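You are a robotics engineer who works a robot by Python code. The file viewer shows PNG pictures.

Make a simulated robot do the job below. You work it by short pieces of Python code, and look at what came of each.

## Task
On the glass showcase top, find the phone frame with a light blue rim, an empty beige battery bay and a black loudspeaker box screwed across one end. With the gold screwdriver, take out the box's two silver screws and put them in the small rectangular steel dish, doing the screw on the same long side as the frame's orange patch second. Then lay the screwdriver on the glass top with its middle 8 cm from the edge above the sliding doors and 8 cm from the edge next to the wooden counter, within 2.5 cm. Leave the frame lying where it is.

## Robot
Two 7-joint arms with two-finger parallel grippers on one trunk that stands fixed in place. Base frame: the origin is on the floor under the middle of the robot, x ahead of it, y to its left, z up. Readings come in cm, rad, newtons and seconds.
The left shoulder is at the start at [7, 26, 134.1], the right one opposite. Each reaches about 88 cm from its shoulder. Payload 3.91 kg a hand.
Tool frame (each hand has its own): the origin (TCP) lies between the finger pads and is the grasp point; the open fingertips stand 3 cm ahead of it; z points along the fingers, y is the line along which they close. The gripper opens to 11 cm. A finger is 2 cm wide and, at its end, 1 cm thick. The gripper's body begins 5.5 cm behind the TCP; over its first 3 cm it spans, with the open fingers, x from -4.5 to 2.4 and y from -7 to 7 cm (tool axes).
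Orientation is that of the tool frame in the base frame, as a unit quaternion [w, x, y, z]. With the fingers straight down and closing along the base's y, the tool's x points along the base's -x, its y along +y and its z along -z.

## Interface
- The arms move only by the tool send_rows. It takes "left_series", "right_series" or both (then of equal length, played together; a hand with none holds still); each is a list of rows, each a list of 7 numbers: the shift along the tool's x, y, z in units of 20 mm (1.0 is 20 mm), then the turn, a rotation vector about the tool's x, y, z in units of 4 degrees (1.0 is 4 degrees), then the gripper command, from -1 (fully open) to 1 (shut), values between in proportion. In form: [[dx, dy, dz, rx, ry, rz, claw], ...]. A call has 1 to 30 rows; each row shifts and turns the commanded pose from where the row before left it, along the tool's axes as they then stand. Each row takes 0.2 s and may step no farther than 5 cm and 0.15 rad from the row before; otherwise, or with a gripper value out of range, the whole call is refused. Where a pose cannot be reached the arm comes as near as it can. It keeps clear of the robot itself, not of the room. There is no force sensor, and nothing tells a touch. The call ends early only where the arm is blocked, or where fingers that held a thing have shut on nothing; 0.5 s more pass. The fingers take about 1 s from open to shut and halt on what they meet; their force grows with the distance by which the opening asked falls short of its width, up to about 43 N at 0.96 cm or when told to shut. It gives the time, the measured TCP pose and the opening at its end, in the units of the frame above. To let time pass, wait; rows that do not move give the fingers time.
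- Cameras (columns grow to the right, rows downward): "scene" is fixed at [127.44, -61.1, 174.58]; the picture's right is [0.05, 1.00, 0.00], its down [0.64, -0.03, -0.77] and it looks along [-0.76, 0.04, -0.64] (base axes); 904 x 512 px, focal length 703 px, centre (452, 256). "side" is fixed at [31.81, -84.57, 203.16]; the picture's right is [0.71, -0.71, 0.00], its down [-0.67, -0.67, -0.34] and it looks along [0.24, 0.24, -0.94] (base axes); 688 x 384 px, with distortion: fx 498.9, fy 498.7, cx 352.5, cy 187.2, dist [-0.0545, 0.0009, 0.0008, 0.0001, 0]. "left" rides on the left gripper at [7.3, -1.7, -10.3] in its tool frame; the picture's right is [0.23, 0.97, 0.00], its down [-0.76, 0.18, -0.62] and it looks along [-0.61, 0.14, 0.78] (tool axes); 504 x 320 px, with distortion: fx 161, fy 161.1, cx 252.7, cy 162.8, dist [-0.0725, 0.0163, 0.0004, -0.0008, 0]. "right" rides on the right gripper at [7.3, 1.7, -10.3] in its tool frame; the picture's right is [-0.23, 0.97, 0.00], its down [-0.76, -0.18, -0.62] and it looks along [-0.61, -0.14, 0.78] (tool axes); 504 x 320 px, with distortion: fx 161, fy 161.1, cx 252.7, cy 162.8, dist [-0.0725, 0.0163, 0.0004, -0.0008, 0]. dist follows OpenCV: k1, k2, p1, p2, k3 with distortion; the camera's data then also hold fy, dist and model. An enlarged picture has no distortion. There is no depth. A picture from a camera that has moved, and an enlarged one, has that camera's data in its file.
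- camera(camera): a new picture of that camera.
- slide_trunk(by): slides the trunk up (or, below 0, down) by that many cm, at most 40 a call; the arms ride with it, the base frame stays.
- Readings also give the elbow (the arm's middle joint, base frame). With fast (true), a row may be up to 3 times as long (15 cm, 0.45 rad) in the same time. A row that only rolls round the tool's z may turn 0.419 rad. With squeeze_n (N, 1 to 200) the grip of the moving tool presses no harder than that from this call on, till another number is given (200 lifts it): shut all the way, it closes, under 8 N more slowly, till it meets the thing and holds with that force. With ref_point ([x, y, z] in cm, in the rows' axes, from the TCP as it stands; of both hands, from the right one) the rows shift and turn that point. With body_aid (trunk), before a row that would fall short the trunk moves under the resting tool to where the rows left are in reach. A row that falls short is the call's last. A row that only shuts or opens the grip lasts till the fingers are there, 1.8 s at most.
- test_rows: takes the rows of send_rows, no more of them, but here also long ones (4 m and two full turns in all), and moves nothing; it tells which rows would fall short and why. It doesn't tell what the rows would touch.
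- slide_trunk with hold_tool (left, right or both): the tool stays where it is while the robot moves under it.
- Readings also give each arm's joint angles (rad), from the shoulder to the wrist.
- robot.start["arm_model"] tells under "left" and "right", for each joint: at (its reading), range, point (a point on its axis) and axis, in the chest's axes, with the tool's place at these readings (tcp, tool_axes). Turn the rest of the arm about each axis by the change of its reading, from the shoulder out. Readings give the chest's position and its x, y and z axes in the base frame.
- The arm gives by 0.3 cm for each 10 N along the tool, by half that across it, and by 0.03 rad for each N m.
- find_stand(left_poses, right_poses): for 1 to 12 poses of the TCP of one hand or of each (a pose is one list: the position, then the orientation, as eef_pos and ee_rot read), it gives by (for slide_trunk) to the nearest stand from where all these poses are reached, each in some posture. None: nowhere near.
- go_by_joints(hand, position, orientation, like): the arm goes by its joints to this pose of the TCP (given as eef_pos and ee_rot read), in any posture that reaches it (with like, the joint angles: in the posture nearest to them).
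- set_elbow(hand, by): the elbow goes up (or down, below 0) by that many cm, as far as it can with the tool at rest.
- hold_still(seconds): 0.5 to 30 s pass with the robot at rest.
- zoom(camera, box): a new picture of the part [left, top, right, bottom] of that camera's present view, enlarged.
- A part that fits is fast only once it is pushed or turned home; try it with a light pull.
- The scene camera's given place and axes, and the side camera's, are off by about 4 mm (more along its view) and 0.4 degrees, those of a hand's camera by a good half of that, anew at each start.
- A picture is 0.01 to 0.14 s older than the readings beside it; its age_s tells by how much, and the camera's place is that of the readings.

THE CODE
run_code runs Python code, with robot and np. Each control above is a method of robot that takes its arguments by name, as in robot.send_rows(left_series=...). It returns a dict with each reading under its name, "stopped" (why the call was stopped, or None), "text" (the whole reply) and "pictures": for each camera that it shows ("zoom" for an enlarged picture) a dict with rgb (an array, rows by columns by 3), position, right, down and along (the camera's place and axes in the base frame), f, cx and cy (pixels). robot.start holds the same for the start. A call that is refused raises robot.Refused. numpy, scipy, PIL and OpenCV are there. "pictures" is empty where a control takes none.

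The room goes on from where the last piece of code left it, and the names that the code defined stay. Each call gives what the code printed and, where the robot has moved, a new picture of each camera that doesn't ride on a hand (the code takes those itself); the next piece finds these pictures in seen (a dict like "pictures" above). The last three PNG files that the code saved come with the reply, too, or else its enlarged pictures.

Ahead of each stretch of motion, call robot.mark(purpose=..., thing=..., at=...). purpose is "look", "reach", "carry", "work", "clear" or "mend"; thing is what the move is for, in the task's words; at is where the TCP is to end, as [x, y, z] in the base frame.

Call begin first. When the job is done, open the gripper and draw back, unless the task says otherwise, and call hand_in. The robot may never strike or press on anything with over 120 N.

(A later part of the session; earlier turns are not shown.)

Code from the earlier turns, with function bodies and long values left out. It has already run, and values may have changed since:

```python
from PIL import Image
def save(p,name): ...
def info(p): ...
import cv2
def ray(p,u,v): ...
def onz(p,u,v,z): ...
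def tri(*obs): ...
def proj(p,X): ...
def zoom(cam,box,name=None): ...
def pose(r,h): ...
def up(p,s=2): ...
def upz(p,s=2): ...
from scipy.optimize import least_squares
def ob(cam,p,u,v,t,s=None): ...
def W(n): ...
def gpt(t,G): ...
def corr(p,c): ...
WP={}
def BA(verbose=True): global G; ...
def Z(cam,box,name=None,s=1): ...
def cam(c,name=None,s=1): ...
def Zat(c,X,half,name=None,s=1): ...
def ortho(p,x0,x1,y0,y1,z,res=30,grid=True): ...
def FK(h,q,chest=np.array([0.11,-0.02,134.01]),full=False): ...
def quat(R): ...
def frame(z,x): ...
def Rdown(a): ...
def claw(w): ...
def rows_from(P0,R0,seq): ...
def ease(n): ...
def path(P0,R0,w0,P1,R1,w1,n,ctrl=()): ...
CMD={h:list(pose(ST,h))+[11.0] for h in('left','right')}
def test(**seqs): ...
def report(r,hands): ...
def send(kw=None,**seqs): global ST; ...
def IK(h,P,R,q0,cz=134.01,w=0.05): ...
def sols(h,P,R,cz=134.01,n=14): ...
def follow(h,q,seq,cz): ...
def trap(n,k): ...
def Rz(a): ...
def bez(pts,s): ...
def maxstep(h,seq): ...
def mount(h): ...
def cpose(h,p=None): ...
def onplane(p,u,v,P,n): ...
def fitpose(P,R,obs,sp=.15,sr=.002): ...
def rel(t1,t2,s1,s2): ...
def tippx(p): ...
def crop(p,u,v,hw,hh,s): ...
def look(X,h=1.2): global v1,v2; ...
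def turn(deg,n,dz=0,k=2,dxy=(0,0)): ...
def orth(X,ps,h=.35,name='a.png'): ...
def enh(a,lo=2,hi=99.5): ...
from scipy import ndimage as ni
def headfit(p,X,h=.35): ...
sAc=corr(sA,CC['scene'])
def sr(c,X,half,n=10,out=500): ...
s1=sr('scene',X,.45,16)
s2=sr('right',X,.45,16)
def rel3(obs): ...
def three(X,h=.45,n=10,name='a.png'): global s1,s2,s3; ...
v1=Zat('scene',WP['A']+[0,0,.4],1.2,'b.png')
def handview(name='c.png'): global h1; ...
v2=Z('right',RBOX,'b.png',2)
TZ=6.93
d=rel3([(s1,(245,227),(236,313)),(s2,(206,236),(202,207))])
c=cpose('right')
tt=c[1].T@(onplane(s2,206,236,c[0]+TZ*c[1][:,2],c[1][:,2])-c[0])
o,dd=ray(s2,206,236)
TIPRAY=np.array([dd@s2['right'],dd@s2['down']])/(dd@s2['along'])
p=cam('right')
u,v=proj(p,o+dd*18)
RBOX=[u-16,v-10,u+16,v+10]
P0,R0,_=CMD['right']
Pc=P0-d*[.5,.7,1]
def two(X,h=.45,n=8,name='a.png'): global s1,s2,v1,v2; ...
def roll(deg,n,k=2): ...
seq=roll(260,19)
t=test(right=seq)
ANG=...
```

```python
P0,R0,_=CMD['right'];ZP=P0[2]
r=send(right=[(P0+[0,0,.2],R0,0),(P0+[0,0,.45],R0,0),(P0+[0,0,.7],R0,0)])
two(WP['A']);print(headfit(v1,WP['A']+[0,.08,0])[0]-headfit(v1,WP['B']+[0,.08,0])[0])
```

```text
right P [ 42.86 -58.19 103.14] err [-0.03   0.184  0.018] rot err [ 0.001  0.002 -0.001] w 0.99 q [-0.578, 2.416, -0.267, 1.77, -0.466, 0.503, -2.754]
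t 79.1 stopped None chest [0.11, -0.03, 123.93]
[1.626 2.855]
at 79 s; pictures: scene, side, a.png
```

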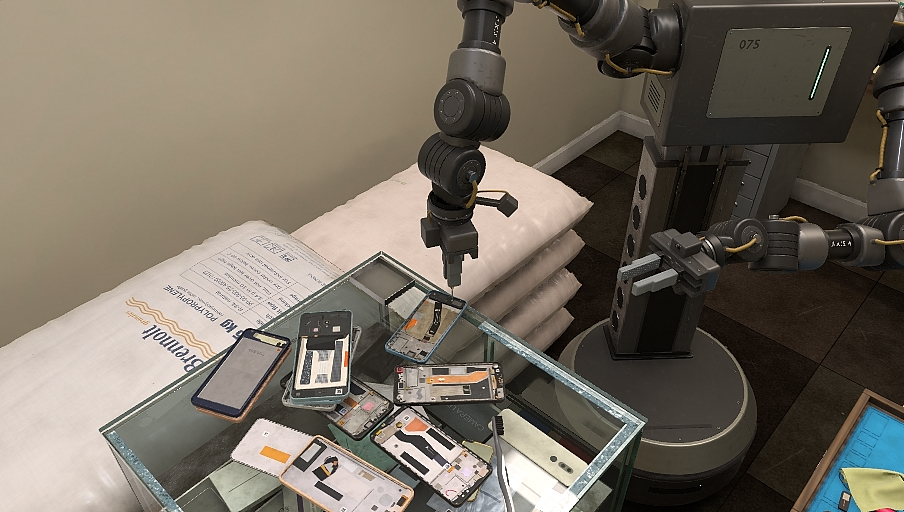

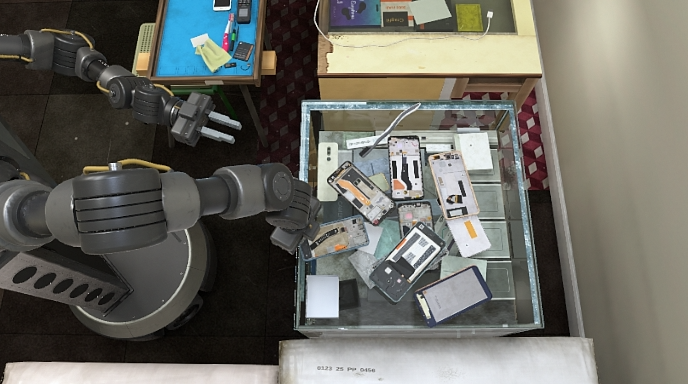

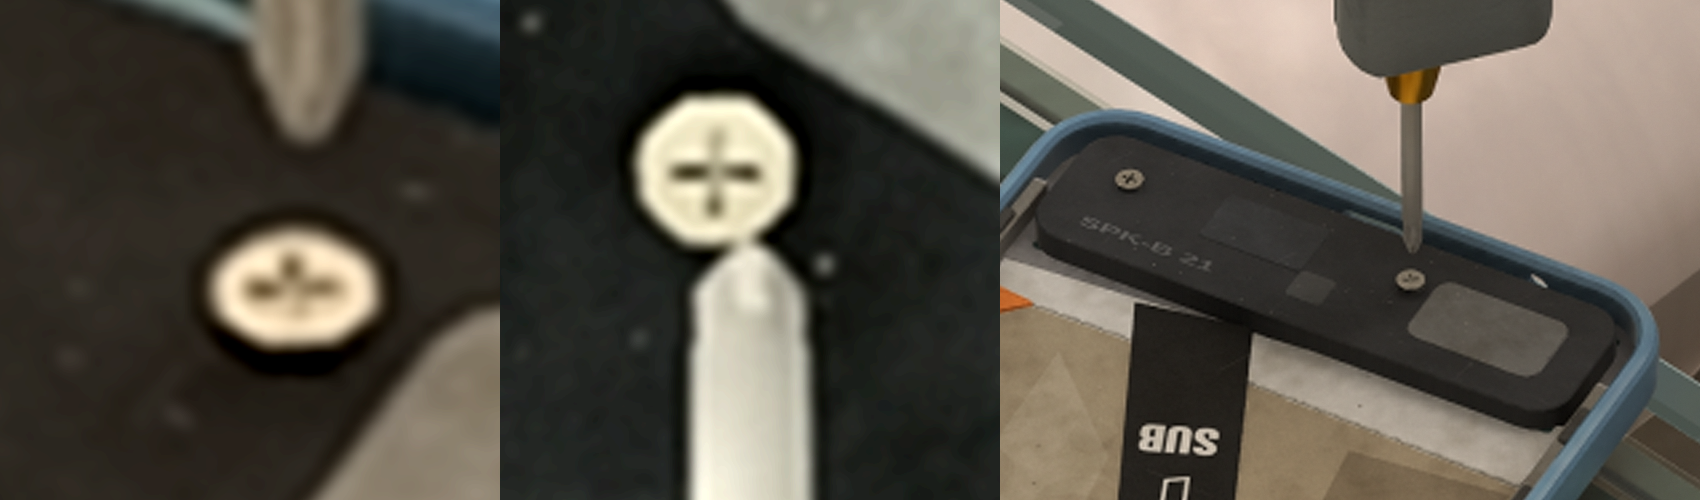

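```python
d=rel3([(s1,(307,141),(295,287)),(s2,(250,250),(216,171))]);ZC=CMD['right'][0][2]-d[2];print('ZC',ZC)
def findhead(p,r,center,span,mask=None):
    g=cv2.GaussianBlur(p['rgb'].astype('f4').mean(2),(0,0),r/25);an=np.radians(np.arange(0,360,5));best=None
    def score(cs):
        x=cs[:,0,None]+np.cos(an)*r;y=cs[:,1,None]+np.sin(an)*r*mask[2]
        ok=~((abs(x-mask[0])<r*.95)&(y>mask[1]-r*.3))
        f=lambda k:ni.map_coordinates(g,[cs[:,1,None]+np.sin(an)*r*k*mask[2],cs[:,0,None]+np.cos(an)*r*k],order=1)
        return ((f(.88)-f(1.12))*ok).sum(1)/np.maximum(ok.sum(1),30)
    c=np.array(center,float)
    for sp,st in((span,r/10),(r/6,r/60)):
        a=np.arange(-sp,sp,st);cs=np.stack(np.meshgrid(a,a),-1).reshape(-1,2)+c;s=score(cs);c=cs[s.argmax()]
    return c,float(s.max())
def meas(h):
    # tip minus screw, from the hand camera, for a known height h of the tip over the head
    global v2
    v2=Z('right',RBOX,None,2);tu,tv=tippx(v2);c=cpose('right',v2);zt=c[1][:,2]
    T=onplane(v2,tu,tv,c[0]+TZ*zt,zt);rr=.147*v2['f']/((T+h*zt-v2['position'])@v2['along'])
    uv,sc=findhead(v2,rr,(tu,tv-h*95),70,(tu,tv,.97));S=onplane(v2,*uv,T+h*zt,zt)
    im=v2['rgb'].copy();cv2.circle(im,(int(uv[0]),int(uv[1])),int(rr+4),(255,0,0),1)
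    LOG.append(im[int(tv)-130:int(tv)+90,int(tu)-110:int(tu)+110])
    return CMD['right'][1]@(c[1].T@(T-S)),sc,uv-[tu,tv]
LOG=[];print(meas(d[2]))
seq=roll(-270,14,k=1);r=send(right=seq);ANG-=270
print(meas(CMD['right'][0][2]-ZC));two(WP['A']);Image.fromarray(np.hstack(LOG)).save('b.png')
```

```text
tip-screw [0.06  0.022 0.413] [0.043 0.043] [0.04 0.04]
ZC 102.70890757301726
(array([0.056, 0.03 , 0.413]), 68.91946847098214, array([-14.581, -35.171]))
right P [ 42.89 -58.39 103.06] err [ 0.    -0.016 -0.062] rot err [ 0.002  0.    -0.005] w 0.99 q [-0.635, 2.032, 0.353, 1.693, -1.194, 0.325, 1.703]
t 82.4 stopped None chest [0.03, -0.03, 124.0]
(array([-0.07 , -0.096,  0.413]), 94.24385653409091, array([ 22.165, -23.726]))
at 82 s; pictures: scene, side, a.png, b.png
```

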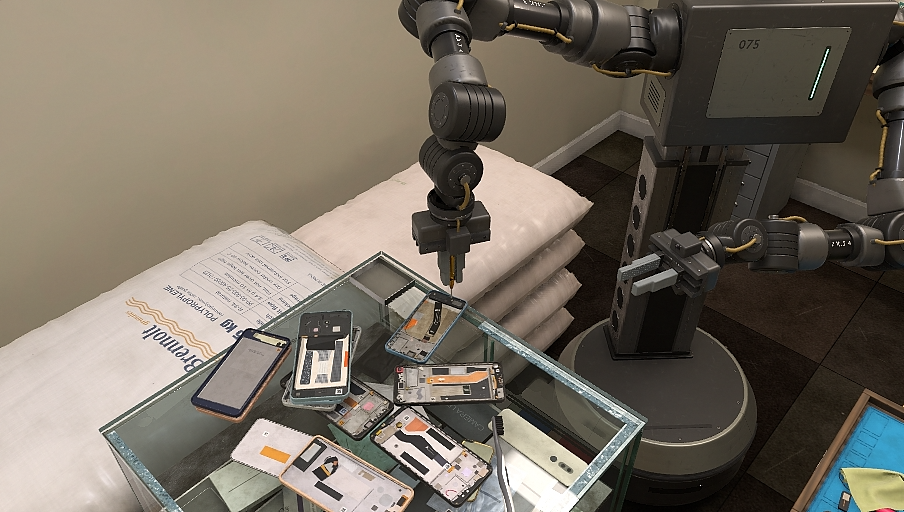

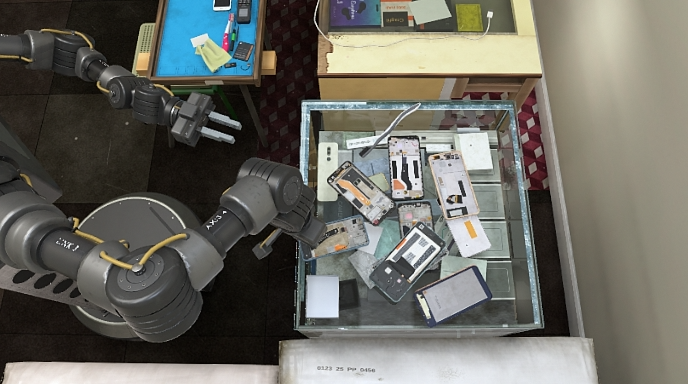

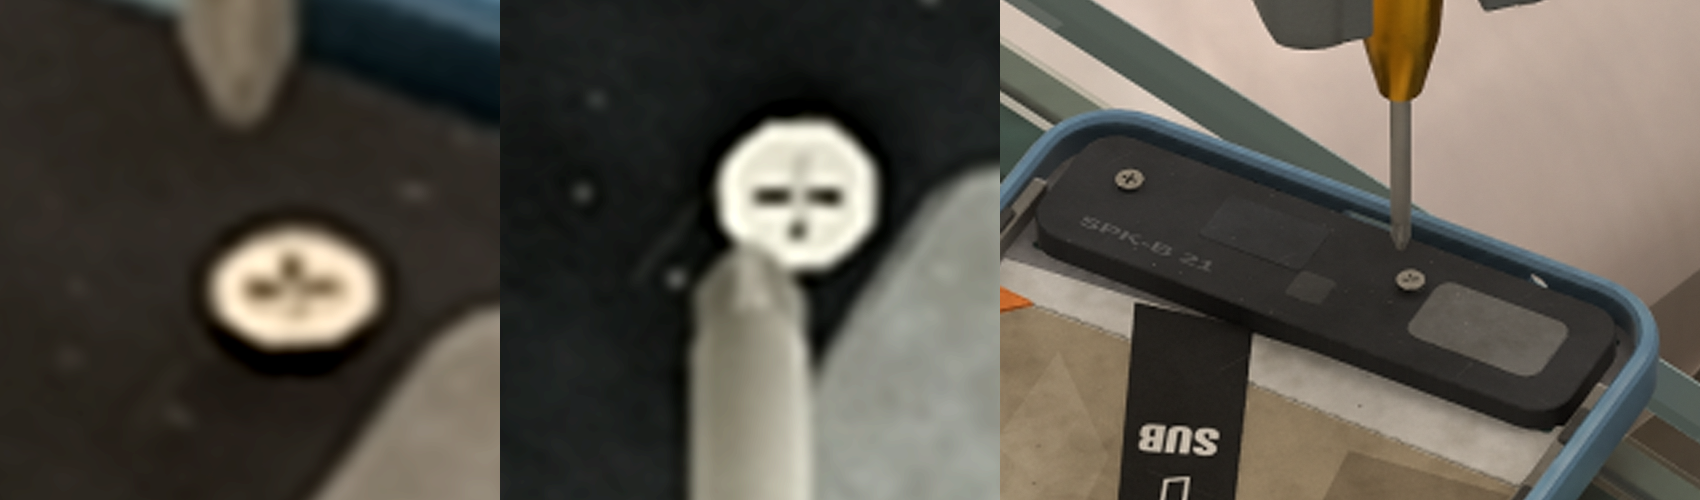

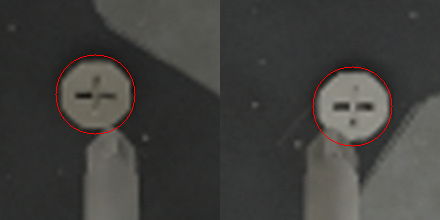

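```python
PE=CMD['right'][0][:2]+[-.04,-.03];TOTAL=305
def seat(gain=.7,press=.25):
    P0,R0,_=CMD['right'];d,sc,_=meas(P0[2]-ZC);print('hover',d,round(sc))
    assert sc>25 and np.linalg.norm(d[:2])<.35
    Pc=P0-d*[gain,gain,1]
    r=send(right=[(Pc+[0,0,d[2]*.55],R0,0),(Pc+[0,0,.06],R0,0),(Pc-[0,0,.1],R0,0),(Pc-[0,0,press],R0,0)])
    d,sc,px=meas(-.04);print('seated',d,round(sc),px);return np.linalg.norm(d[:2]) if sc>20 and r['stopped'] is None else 9
def stroke(deg,lift=.38):
    global ANG,TOTAL,ZC
    P0,R0,_=CMD['right'];n=int(np.ceil(deg/18))+2;rise=.027*deg/360;D=np.array([*(PE-P0[:2]),rise]);ss=trap(n,2)
    def mk(fr):
        seq=[(P0+D*f,Rz(np.radians(deg*s))@R0,0) for s,f in zip(ss,fr)];P1,R1,_=seq[-1];top=ZC+rise+lift
        return seq+[(P1+[0,0,(top-P1[2])*k],R1,0) for k in(.3,.7,1)]
    t=test(right=mk(ss));assert 'every row' in t,t
    try:r=send(right=mk(ss))
    except robot.Refused as e:
        print('refused',e);r=send(right=mk([.3]*(n-1)+[1]))
    ANG+=deg;TOTAL+=deg;ZC+=rise
    d,sc,px=meas(lift);print('lifted',d,round(sc),px,'ANG',ANG,'total',TOTAL,[l for l in r['text'].split('\n') if 'right joints allow' in l]);return px
LOG=[]
if seat()<.09:
    stroke(284)
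two(WP['A']);Image.fromarray(np.hstack(LOG)).save('b.png')
print(headfit(v1,WP['A']+[0,.08,0])[0]-headfit(v1,WP['B']+[0,.08,0])[0])
print(test(right=roll(-360,18,1)))
```

```text
hover [-0.07  -0.096  0.413] 82
right P [ 42.96 -58.25 102.61] err [0.021 0.056 0.151] rot err [ 0.    -0.002 -0.002] w 0.99 q [-0.649, 2.03, 0.354, 1.695, -1.18, 0.314, 1.707]
t 83.4 stopped None chest [-0.13, 0.06, 124.11]
seated [ 0.124  0.014 -0.04 ] 68 [ -1.847 -25.677]
[1.553 2.867]
right hand would fall short: row 5, 6, 7, 8, 9, 10, 11, 12, 13 (row 5: joint 5, 7 at its end (1 is at the shoulder); short by 0.2 cm and 0.262 rad; another posture of the arm reaches the last pose; with body_aid the robot looks for a place from which the rows are in reach)
at 84 s; pictures: scene, side, a.png, b.png
```

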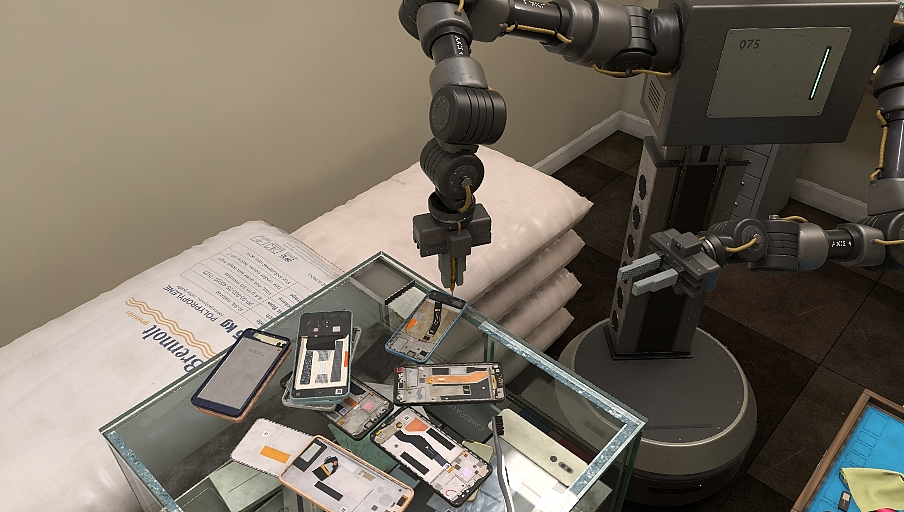

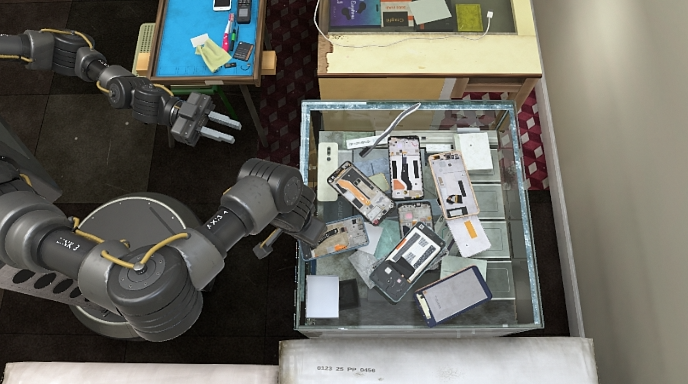

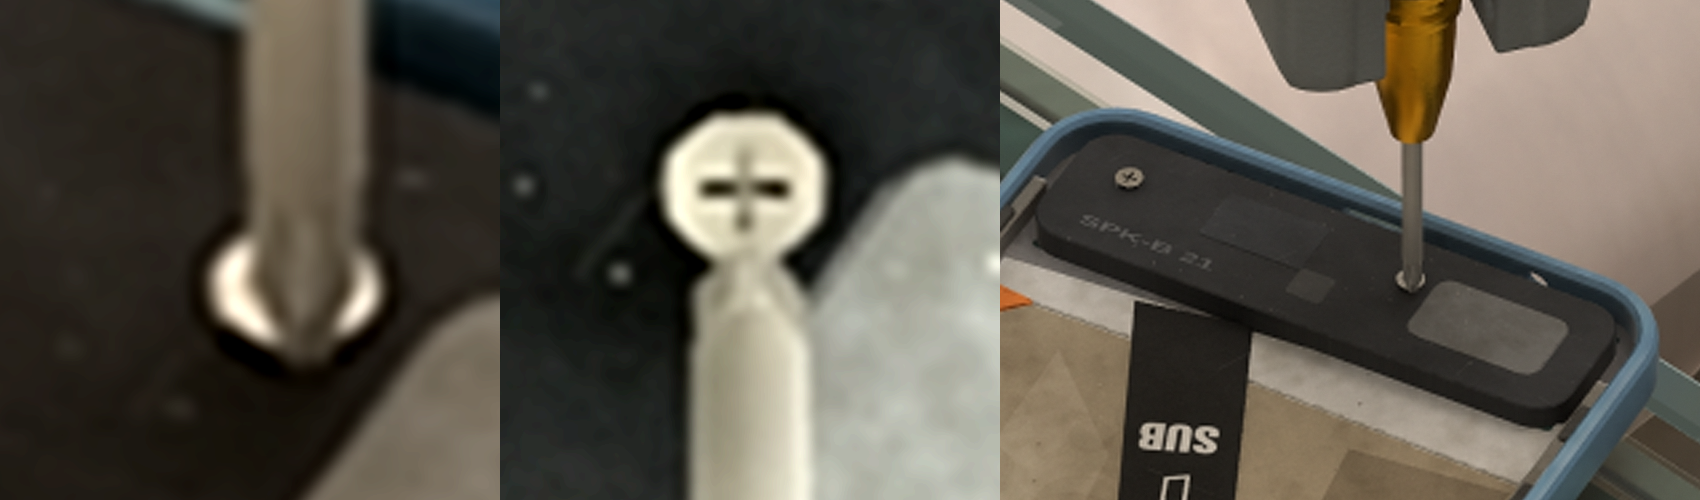

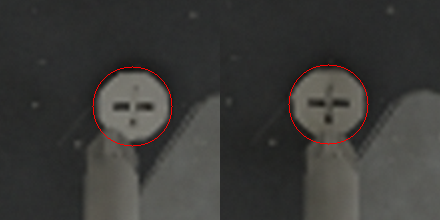

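```python
def reseat(press=.25):
    P0,R0,_=CMD['right'];d,sc,_=meas(-.04);Pc=P0-d*[.55,.7,0];Pc[2]=ZC
    r=send(right=[(np.array([*P0[:2],ZC]),R0,0),((P0+Pc)/2*[1,1,0]+[0,0,ZC+.12],R0,0),(Pc+[0,0,.1],R0,0),(Pc-[0,0,.08],R0,0),(Pc-[0,0,press],R0,0)])
    d,sc,px=meas(-.04);print('seated',d,round(sc),px);return np.linalg.norm(d[:2]) if sc>20 and r['stopped'] is None else 9
LOG=[]
if reseat()<.09:
    stroke(284);print(test(right=roll(-360,18,1)))
two(WP['A']);Image.fromarray(np.hstack(LOG)).save('b.png')
print(headfit(v1,WP['A']+[0,.08,0])[0]-headfit(v1,WP['B']+[0,.08,0])[0])
```

```text
right P [ 42.93 -58.29 102.62] err [0.06  0.026 0.161] rot err [ 0.002  0.    -0.002] w 0.99 q [-0.651, 2.033, 0.353, 1.691, -1.18, 0.318, 1.705]
t 84.7 stopped None chest [-0.15, 0.07, 124.11]
seated [ 0.065 -0.038 -0.04 ] 83 [ 10.433 -10.941]
right P [ 42.84 -58.37 103.02] err [-0.01   0.034 -0.09 ] rot err [ 0.     0.004 -0.003] w 0.99 q [-0.586, 2.438, -0.3, 1.772, -0.415, 0.508, -2.981]
t 89.3 stopped None chest [-0.08, 0.04, 124.08]
lifted [-0.149  0.004  0.38 ] 78 [ 34.357 -27.078] ANG 480 total 589 ["right joints allow a turn about the tool's z of: [6.283, 0.0]"]
every row is in reach
[1.598 2.857]
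at 89 s; pictures: scene, side, a.png, b.png
```

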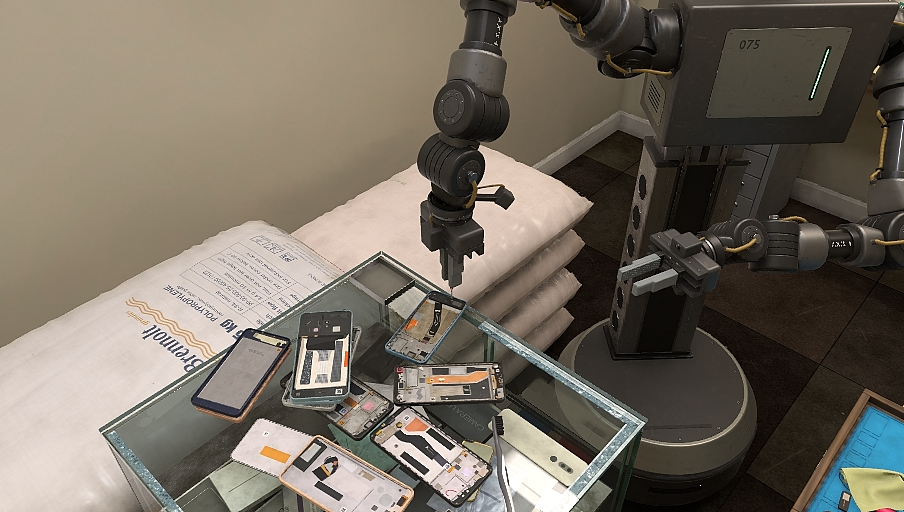

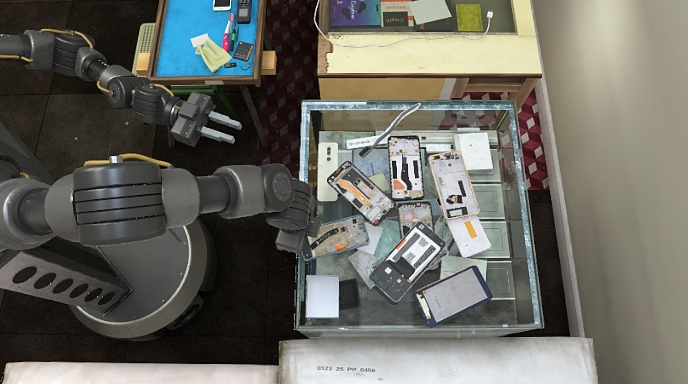

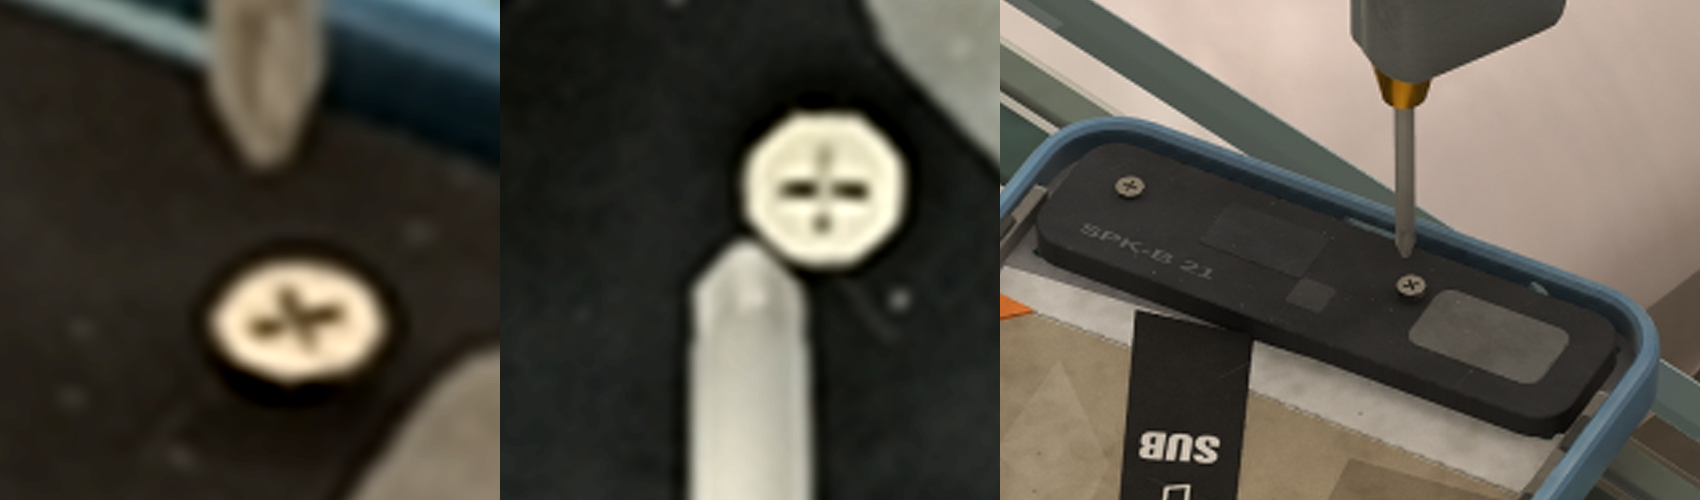

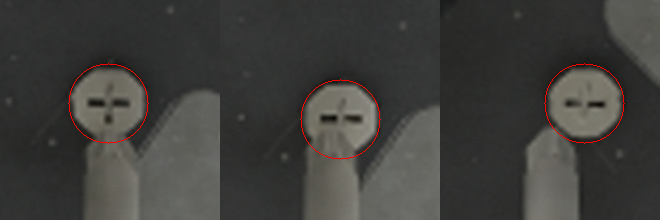

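```python
BIAS=np.array([.07,.02,0])
def seat(press=.25):
    global BIAS
    P0,R0,_=CMD['right'];d,sc,_=meas(P0[2]-ZC-.03);d[2]+=.03;print('hover',d,round(sc))
    assert sc>25 and np.linalg.norm(d[:2])<.35
    Pc=P0-(d+BIAS)*[.75,.85,1]
    r=send(right=[(Pc+[0,0,d[2]*.55],R0,0),(Pc+[0,0,.06],R0,0),(Pc-[0,0,.1],R0,0),(Pc-[0,0,press],R0,0)])
    d,sc,px=meas(-.04);print('seated',d,round(sc),px);BIAS=BIAS+d*[.5,.5,0]
    return np.linalg.norm(d[:2]) if sc>20 and r['stopped'] is None else 9
def back(deg=360):
    global ANG
    seq=roll(-deg,int(np.ceil(deg/22))+1,1);t=test(right=seq);assert 'every row' in t,t
    send(right=seq);ANG-=deg
def cycle():
    back();e=seat()
    if e>.095:e=reseat()
    assert e<.1
    return stroke(360)
def rise():
    v=Zat('scene',WP['A']+[0,0,.4],1.2);return (1.642-(headfit(v,WP['A']+[0,.08,0],.45)[0]-headfit(v,WP['B']+[0,.08,0],.45)[0])[0])*.93
LOG=[];cycle();print('rise',rise())
two(WP['A']);Image.fromarray(np.hstack(LOG)).save('b.png')
```

```text
right P [ 42.87 -58.5  102.94] err [ 0.02  -0.096 -0.17 ] rot err [ 0.001 -0.003 -0.004] w 0.99 q [-0.688, 1.983, 0.471, 1.679, -1.278, 0.286, 3.0]
t 93.3 stopped None chest [-0.03, -0.1, 123.98]
hover [-0.083 -0.07   0.38 ] 75
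right P [ 42.79 -58.36 102.7 ] err [-0.069  0.001  0.22 ] rot err [ 0.001 -0.003  0.003] w 0.99 q [-0.695, 1.983, 0.471, 1.681, -1.269, 0.281, 3.0]
t 94.2 stopped None chest [-0.09, -0.03, 123.95]
seated [-0.116 -0.031 -0.04 ] 74 [30.081  5.023]
right P [ 42.95 -58.46 102.5 ] err [ 0.027 -0.121  0.02 ] rot err [ 0.001 -0.003  0.003] w 0.99 q [-0.696, 1.986, 0.471, 1.679, -1.267, 0.283, 3.002]
t 95.7 stopped None chest [-0.07, -0.05, 123.94]
seated [-0.019 -0.087 -0.04 ] 75 [ 11.047 -14.625]
right P [ 42.92 -58.47 102.97] err [ 0.07  -0.066 -0.167] rot err [ 0.     0.    -0.004] w 0.99 q [-0.586, 2.44, -0.305, 1.775, -0.405, 0.503, -2.976]
t 101.1 stopped None chest [0.02, 0.07, 124.08]
lifted [-0.119  0.007  0.38 ] 80 [ 27.119 -28.284] ANG 480 total 949 ["right joints allow a turn about the tool's z of: [6.283, 0.0]"]
rise 0.08001137382294994
at 101 s; pictures: scene, side, a.png, b.png
```

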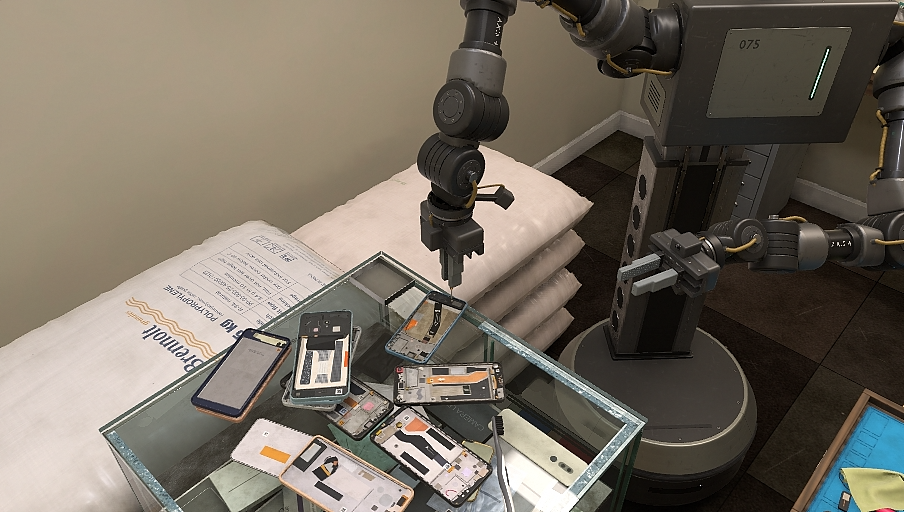

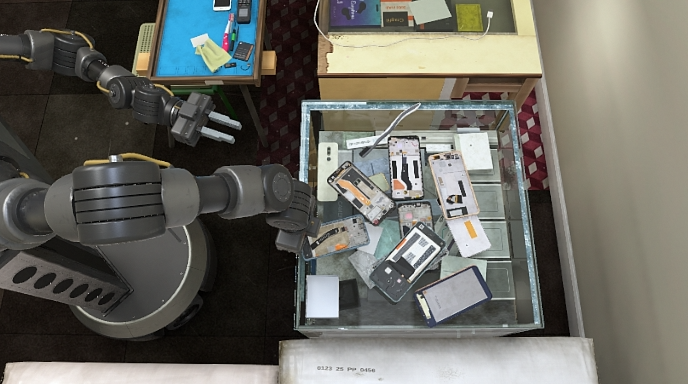

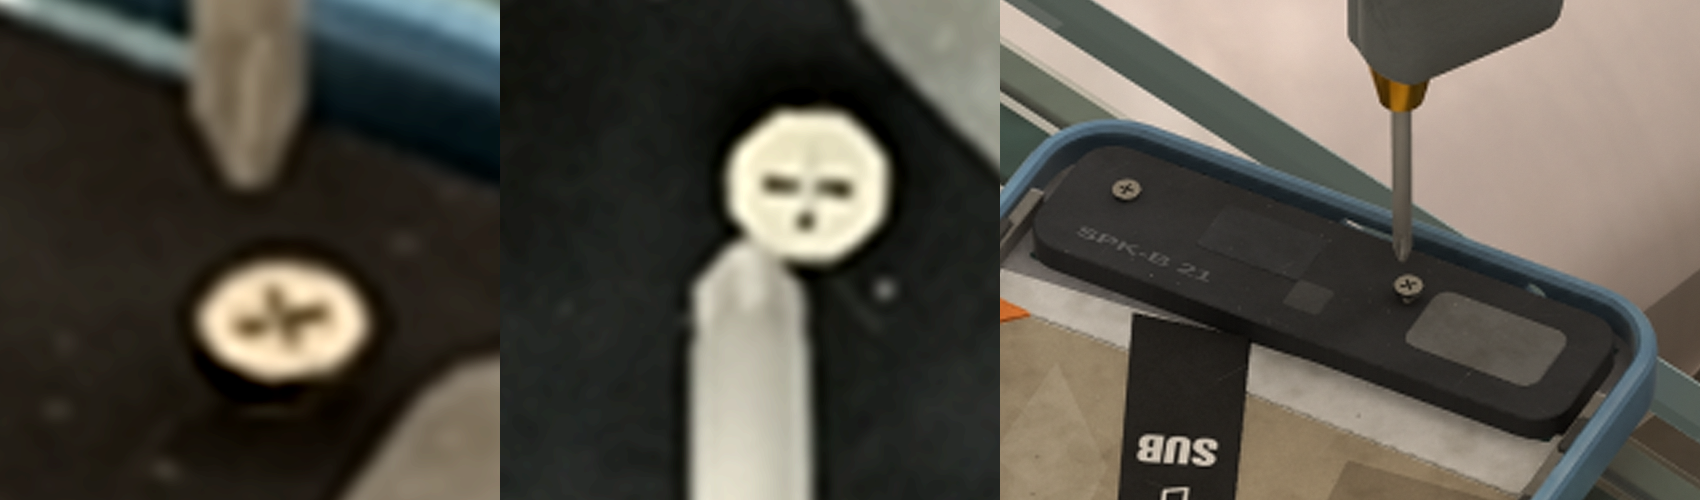

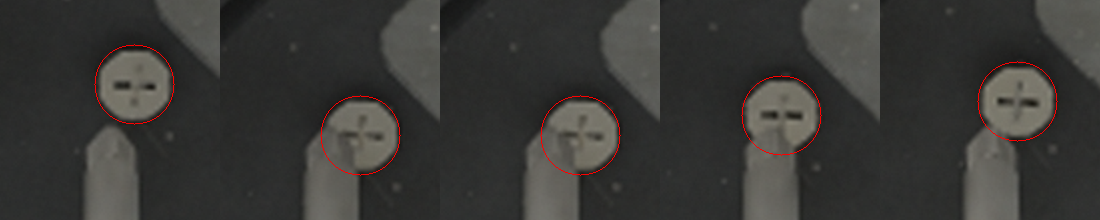

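```python
BIAS=np.array([-.02,0,0]);last=.08
LOG=[]
for i in range(2):
    cycle();rr=rise();print('rise',rr)
    ok=.015<rr-last<.05;last=rr
    if not ok:break
two(WP['A']);Image.fromarray(np.hstack(LOG)).save('b.png')
```

```text
right P [ 43.03 -58.42 102.97] err [ 0.18  -0.016 -0.167] rot err [ 0.002  0.003 -0.004] w 0.99 q [-0.695, 1.99, 0.475, 1.674, -1.278, 0.29, 3.004]
t 105.2 stopped None chest [0.02, 0.05, 124.04]
hover [-0.085 -0.03   0.38 ] 81
right P [ 42.95 -58.35 102.79] err [0.022 0.028 0.283] rot err [-0.003  0.002 -0.   ] w 0.99 q [-0.705, 1.99, 0.475, 1.674, -1.267, 0.284, 3.005]
t 106.1 stopped None chest [-0.08, -0.03, 123.98]
seated [-0.035 -0.001 -0.04 ] 77 [8.591 6.251]
right P [ 43.04 -58.24 102.92] err [ 0.19   0.164 -0.244] rot err [ 0.002 -0.004 -0.003] w 0.99 q [-0.595, 2.452, -0.319, 1.773, -0.374, 0.506, -2.967]
t 111.4 stopped None chest [-0.02, -0.14, 124.07]
lifted [-0.036  0.07   0.38 ] 76 [  2.99  -19.839] ANG 480 total 1309 ["right joints allow a turn about the tool's z of: [6.283, 0.0]"]
rise 0.276633463167788
at 111 s; pictures: scene, side, a.png, b.png
```

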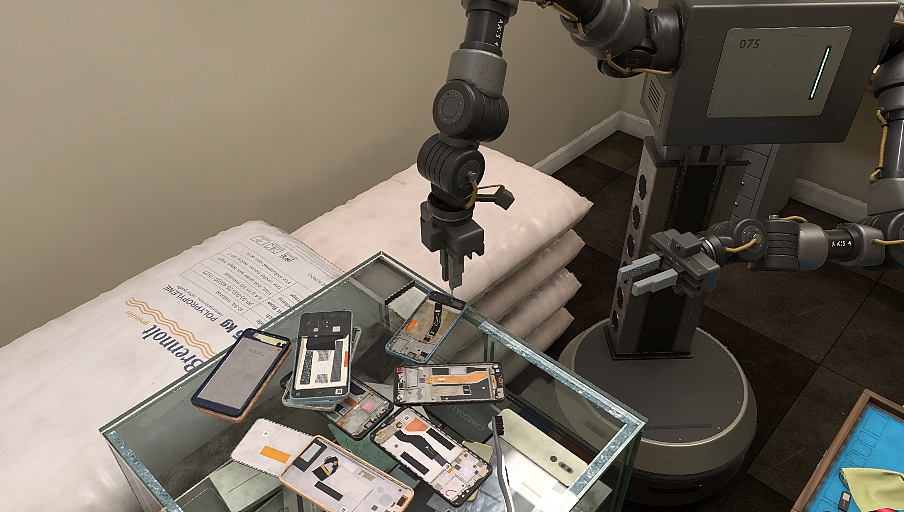

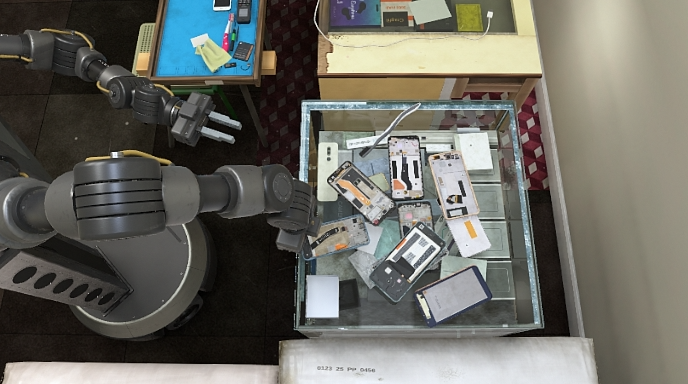

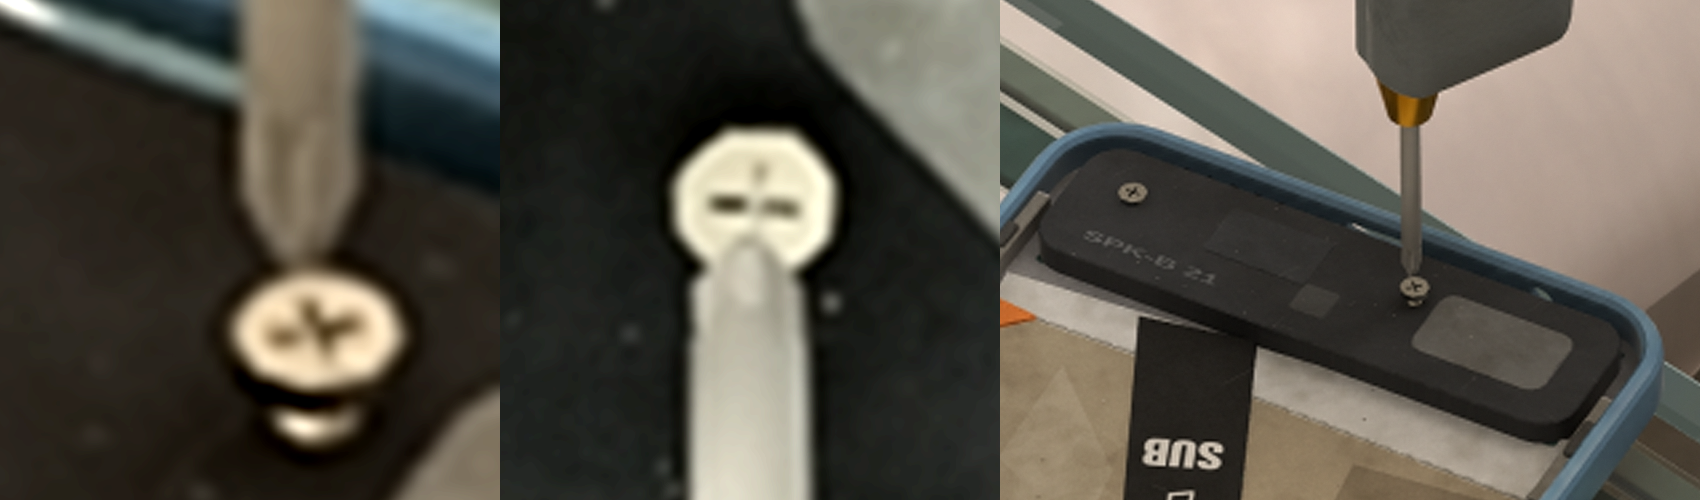

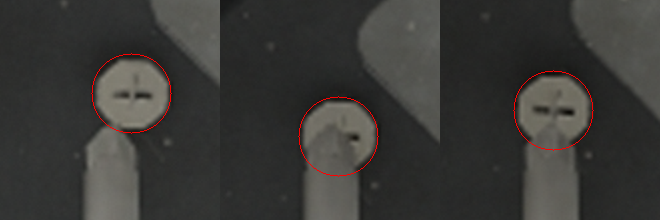

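```python
def scenehead(v,X,span=30,masktip=True):
    u,w=proj(v,X);rr=.147*v['f']/((X-v['position'])@v['along'])
    return findhead(v,rr,(u,w),span,(-999,0,.68))
def rise():
    v=Zat('scene',WP['A']+[0,0,.4],1.2);a,sa=scenehead(v,WP['A']+[.1,.1,.1]);b,sb=scenehead(v,WP['B']+[.1,.1,0])
    A_=onz(v,*a,WP['A'][2]);B_=onz(v,*b,WP['A'][2]);print('frame shift',B_-WP['B'],'scores',round(sa),round(sb));return (1.642-(A_-B_)[0])*.93
last=rise();print(last)
def back(deg=360,up=0):
    global ANG
    seq=roll(-deg,int(np.ceil(deg/22))+1,1)
    if up:seq=[(CMD['right'][0]+[0,0,up],CMD['right'][1],0)]+[(a+[0,0,up],b,c) for a,b,c in seq]
    t=test(right=seq);assert 'every row' in t,t
    send(right=seq);ANG-=deg
def cycle(up=0):
    back(up=up);e=seat()
    if e>.095:e=reseat()
    assert e<.1
    return stroke(360,lift=.42)
LOG=[];ZC+=.1
for i in range(2):
    cycle(up=.15 if i==0 else 0);rr=rise();print('rise',rr)
    ok=.015<rr-last<.05;last=rr
    if not ok:break
two(WP['A']+[.1,.1,.1]);Image.fromarray(np.hstack(LOG)).save('b.png')
```

```text
frame shift [ 0.229  0.12  -0.001] scores 56 59
0.10210570401094247
right P [ 43.09 -58.5  103.16] err [ 0.24  -0.096 -0.154] rot err [-0.001  0.003 -0.007] w 0.99 q [-0.691, 1.993, 0.469, 1.67, -1.278, 0.295, 3.005]
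t 115.5 stopped None chest [0.02, -0.08, 124.04]
hover [-0.063 -0.138  0.43 ] 75
right P [ 43.02 -58.08 102.74] err [0.095 0.206 0.106] rot err [-0.002  0.001 -0.004] w 0.99 q [-0.703, 1.995, 0.473, 1.679, -1.264, 0.286, 3.014]
t 116.6 stopped None chest [0.02, 0.02, 124.02]
seated [ 0.027  0.037 -0.04 ] 74 [-9.215 10.549]
right P [ 43.07 -58.31 103.16] err [ 0.22   0.094 -0.171] rot err [ 0.004 -0.005 -0.003] w 0.99 q [-0.576, 2.416, -0.269, 1.766, -0.461, 0.504, -2.997]
t 122.0 stopped None chest [0.05, -0.0, 124.05]
lifted [0.032 0.027 0.42 ] 73 [ -9.778 -38.236] ANG 480 total 1669 ["right joints allow a turn about the tool's z of: [6.283, 0.0]"]
frame shift [ 0.174  0.082 -0.001] scores 60 57
rise 0.13797470635819298
right P [ 43.   -58.41 103.11] err [ 0.15  -0.006 -0.221] rot err [ 0.004  0.002 -0.009] w 0.99 q [-0.675, 2.0, 0.443, 1.679, -1.262, 0.302, 3.012]
t 126.0 stopped None chest [-0.03, -0.11, 123.9]
hover [-0.064  0.003  0.42 ] 75
right P [ 43.03 -58.3  102.74] err [0.115 0.121 0.079] rot err [ 0.002  0.003 -0.002] w 0.99 q [-0.688, 2.004, 0.445, 1.676, -1.25, 0.298, 3.011]
t 126.9 stopped None chest [-0.04, -0.03, 124.01]
seated [ 0.042 -0.021 -0.04 ] 76 [-8.601 -3.573]
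right P [ 43.19 -58.29 103.3 ] err [ 0.34   0.114 -0.058] rot err [ 0.001 -0.005 -0.007] w 0.99 q [-0.586, 2.436, -0.293, 1.768, -0.419, 0.508, -2.978]
t 132.3 stopped None chest [0.02, -0.03, 124.21]
lifted [-0.025 -0.022  0.42 ] 73 [  7.084 -45.463] ANG 480 total 2029 ["right joints allow a turn about the tool's z of: [6.283, 0.0]"]
frame shift [ 0.258  0.117 -0.001] scores 59 57
rise 0.11164219736081055
at 132 s; pictures: scene, side, a.png, b.png
```

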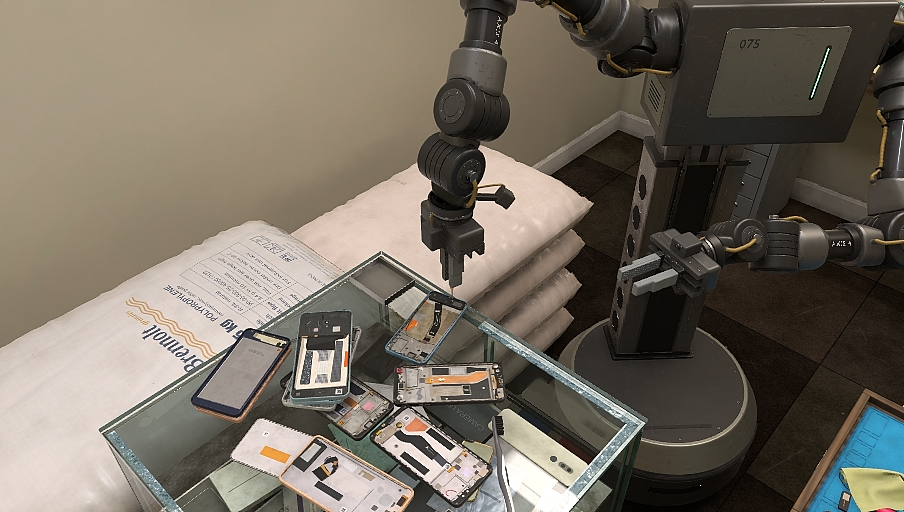

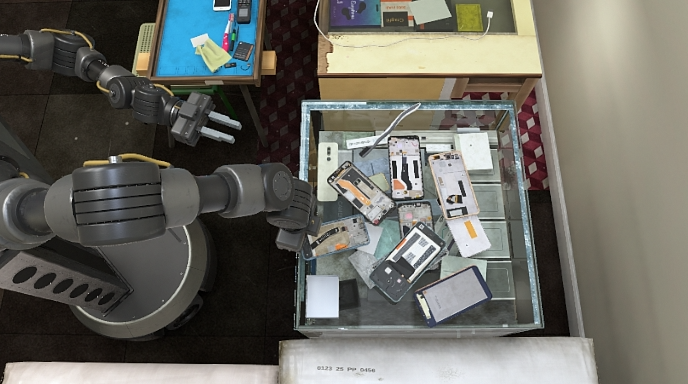

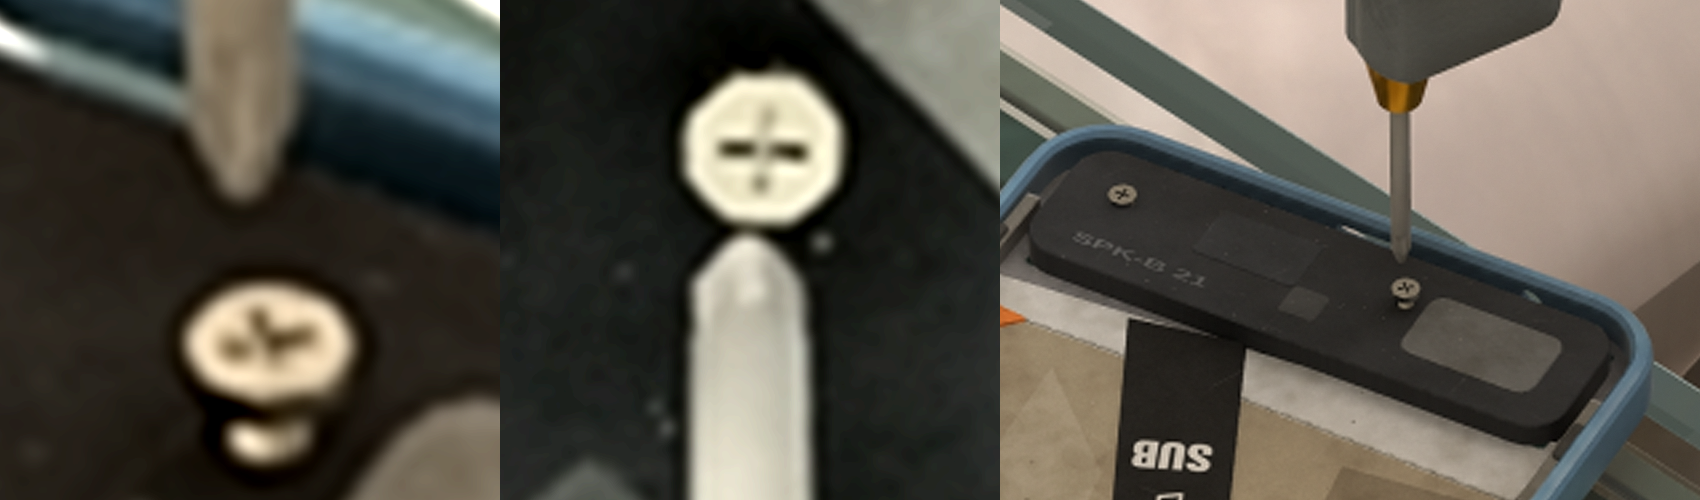

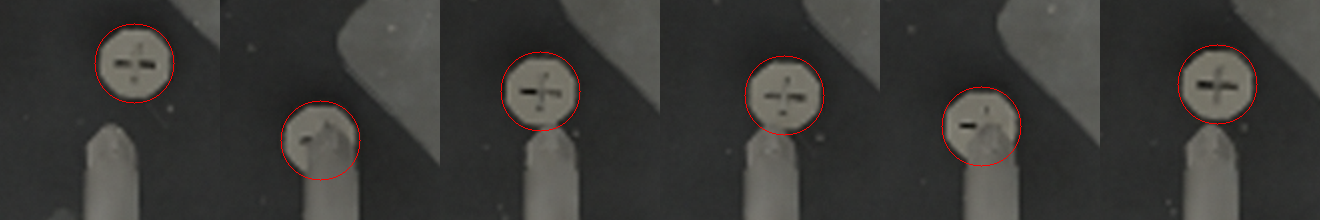

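```python
def framepose(v,ref=sAc):
    x0,x1,y0,y1=40.2,45.2,-62.3,-56.0;res=80;zb=95.5
    a=ortho(ref,x0,x1,y0,y1,zb,res,False).astype('f4').mean(2);b=ortho(v,x0,x1,y0,y1,zb,res,False).astype('f4').mean(2)
    xs,ys=np.meshgrid(x0+np.arange(a.shape[1])/res,y1-np.arange(a.shape[0])/res)
    e1=(WP['A']-WP['B'])[:2];e1/=np.linalg.norm(e1);e2=np.array([e1[1],-e1[0]]);U=(xs-WP['A'][0])*e1[0]+(ys-WP['A'][1])*e1[1];V=(xs-WP['A'][0])*e2[0]+(ys-WP['A'][1])*e2[1]
    m=((U>-4)&(U<2.1)&(V>-.2)&(V<1.0)&(abs(U)>.45))
    a=cv2.GaussianBlur(a,(0,0),2);b=cv2.GaussianBlur(b,(0,0),2);P=np.stack([xs[m],ys[m]],1)[::3];av=a[m][::3]
    def f(x):
        Q=(P-WP['A'][:2])@Rz(x[2])[:2,:2].T+WP['A'][:2]+x[:2];bv=ni.map_coordinates(b,[(y1-Q[:,1])*res,(Q[:,0]-x0)*res],order=1);return (bv-bv.mean())/bv.std()-(av-av.mean())/av.std()
    g=min(((dx,dy,0) for dx in np.arange(-.5,.6,.1) for dy in np.arange(-.5,.6,.1)),key=lambda x:(f(np.array(x))**2).sum())
    return least_squares(f,np.array(g)+1e-3,diff_step=None,loss='soft_l1').x
v=Zat('scene',WP['A']+[0,0,.4],1.2);fp=framepose(v);print(fp,np.degrees(fp[2]))
Anow=WP['A']+[*fp[:2],0];a,_=scenehead(v,Anow+[0,0,.1]);print('head offset in plane',onz(v,*a,WP['A'][2])-Anow)
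s1=sr('scene',Anow+[0,0,.1],.35,16,600);p=cam('right');dd=p['along']+TIPRAY[0]*p['right']+TIPRAY[1]*p['down'];s2=sr('right',p['position']+dd/np.linalg.norm(dd)*18.9,.5,16,600)
g=lambda a:(255*(a/255.)**.6).astype('u1')
Image.fromarray(np.hstack([g(s1['rgb']),g(s2['rgb'])])).save('a.png')
print(proj(cam('left'),Anow))
```

```text
[ 0.271  0.12  -0.001] -0.05510798963866499
head offset in plane [-0.131  0.016  0.   ]
[170.99    9.118]
at 132 s; pictures: a.png
```

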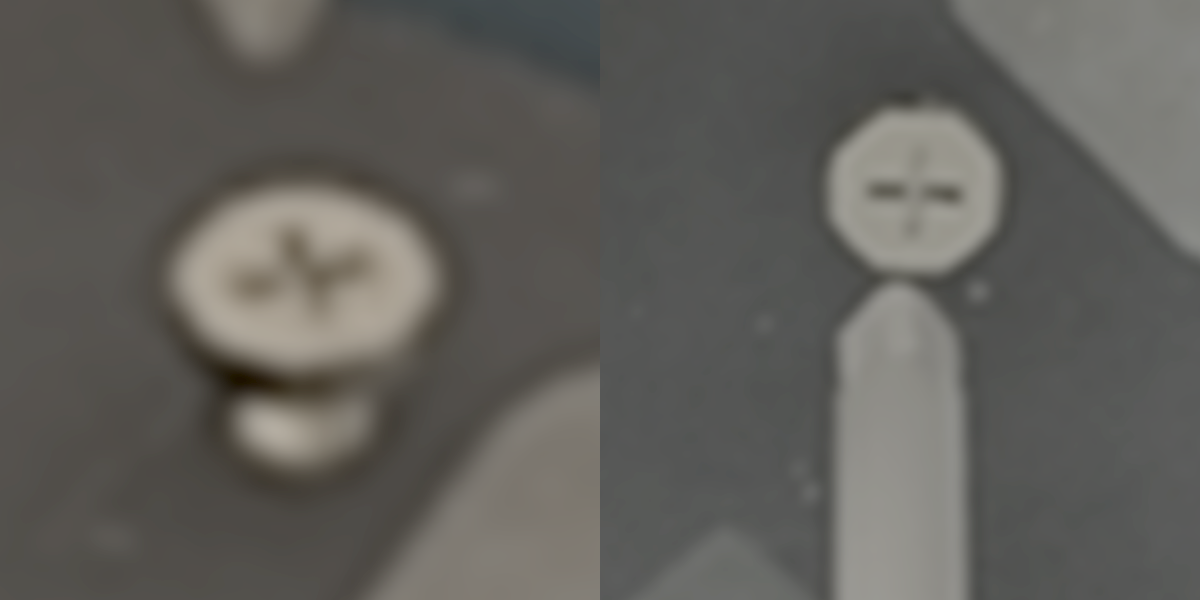

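```python
d=rel3([(s1,(265,60),(304,272)),(s2,(301,295),(315,192))])
P0,R0,_=CMD['right'];Pc=P0-d*[.6,.8,1];ZC=Pc[2];print(ZC)
LOG=[]
r=send(right=[(Pc+[0,0,d[2]*.55],R0,0),(Pc+[0,0,.08],R0,0)])
print(meas(.08));two(Anow+[0,0,.12],name='a.png')
r=send(right=[(Pc-[0,0,.02],R0,0),(Pc-[0,0,.1],R0,0)])
print(meas(-.04));two(Anow+[0,0,.12],name='b.png')
```

```text
tip-screw [-0.012 -0.047  0.33 ] [0.019 0.019] [0.02 0.02]
103.02821033059341
right P [ 43.02 -58.46 103.03] err [ 0.163 -0.094 -0.078] rot err [ 0.001 -0.003 -0.007] w 0.99 q [-0.593, 2.433, -0.291, 1.766, -0.417, 0.504, -2.978]
t 132.9 stopped None chest [0.03, -0.06, 124.21]
(array([ 0.013, -0.105,  0.08 ]), 75.07515701593137, array([  4.527, -33.006]))
right P [ 43.09 -58.4  102.86] err [ 0.233 -0.034 -0.068] rot err [ 0.001 -0.003 -0.007] w 0.99 q [-0.597, 2.433, -0.288, 1.766, -0.415, 0.501, -2.976]
t 133.5 stopped None chest [0.0, -0.05, 124.22]
(array([ 0.033, -0.066, -0.04 ]), 71.58380998883929, array([ -3.075, -13.397]))
at 134 s; pictures: scene, side, a.png, b.png
```

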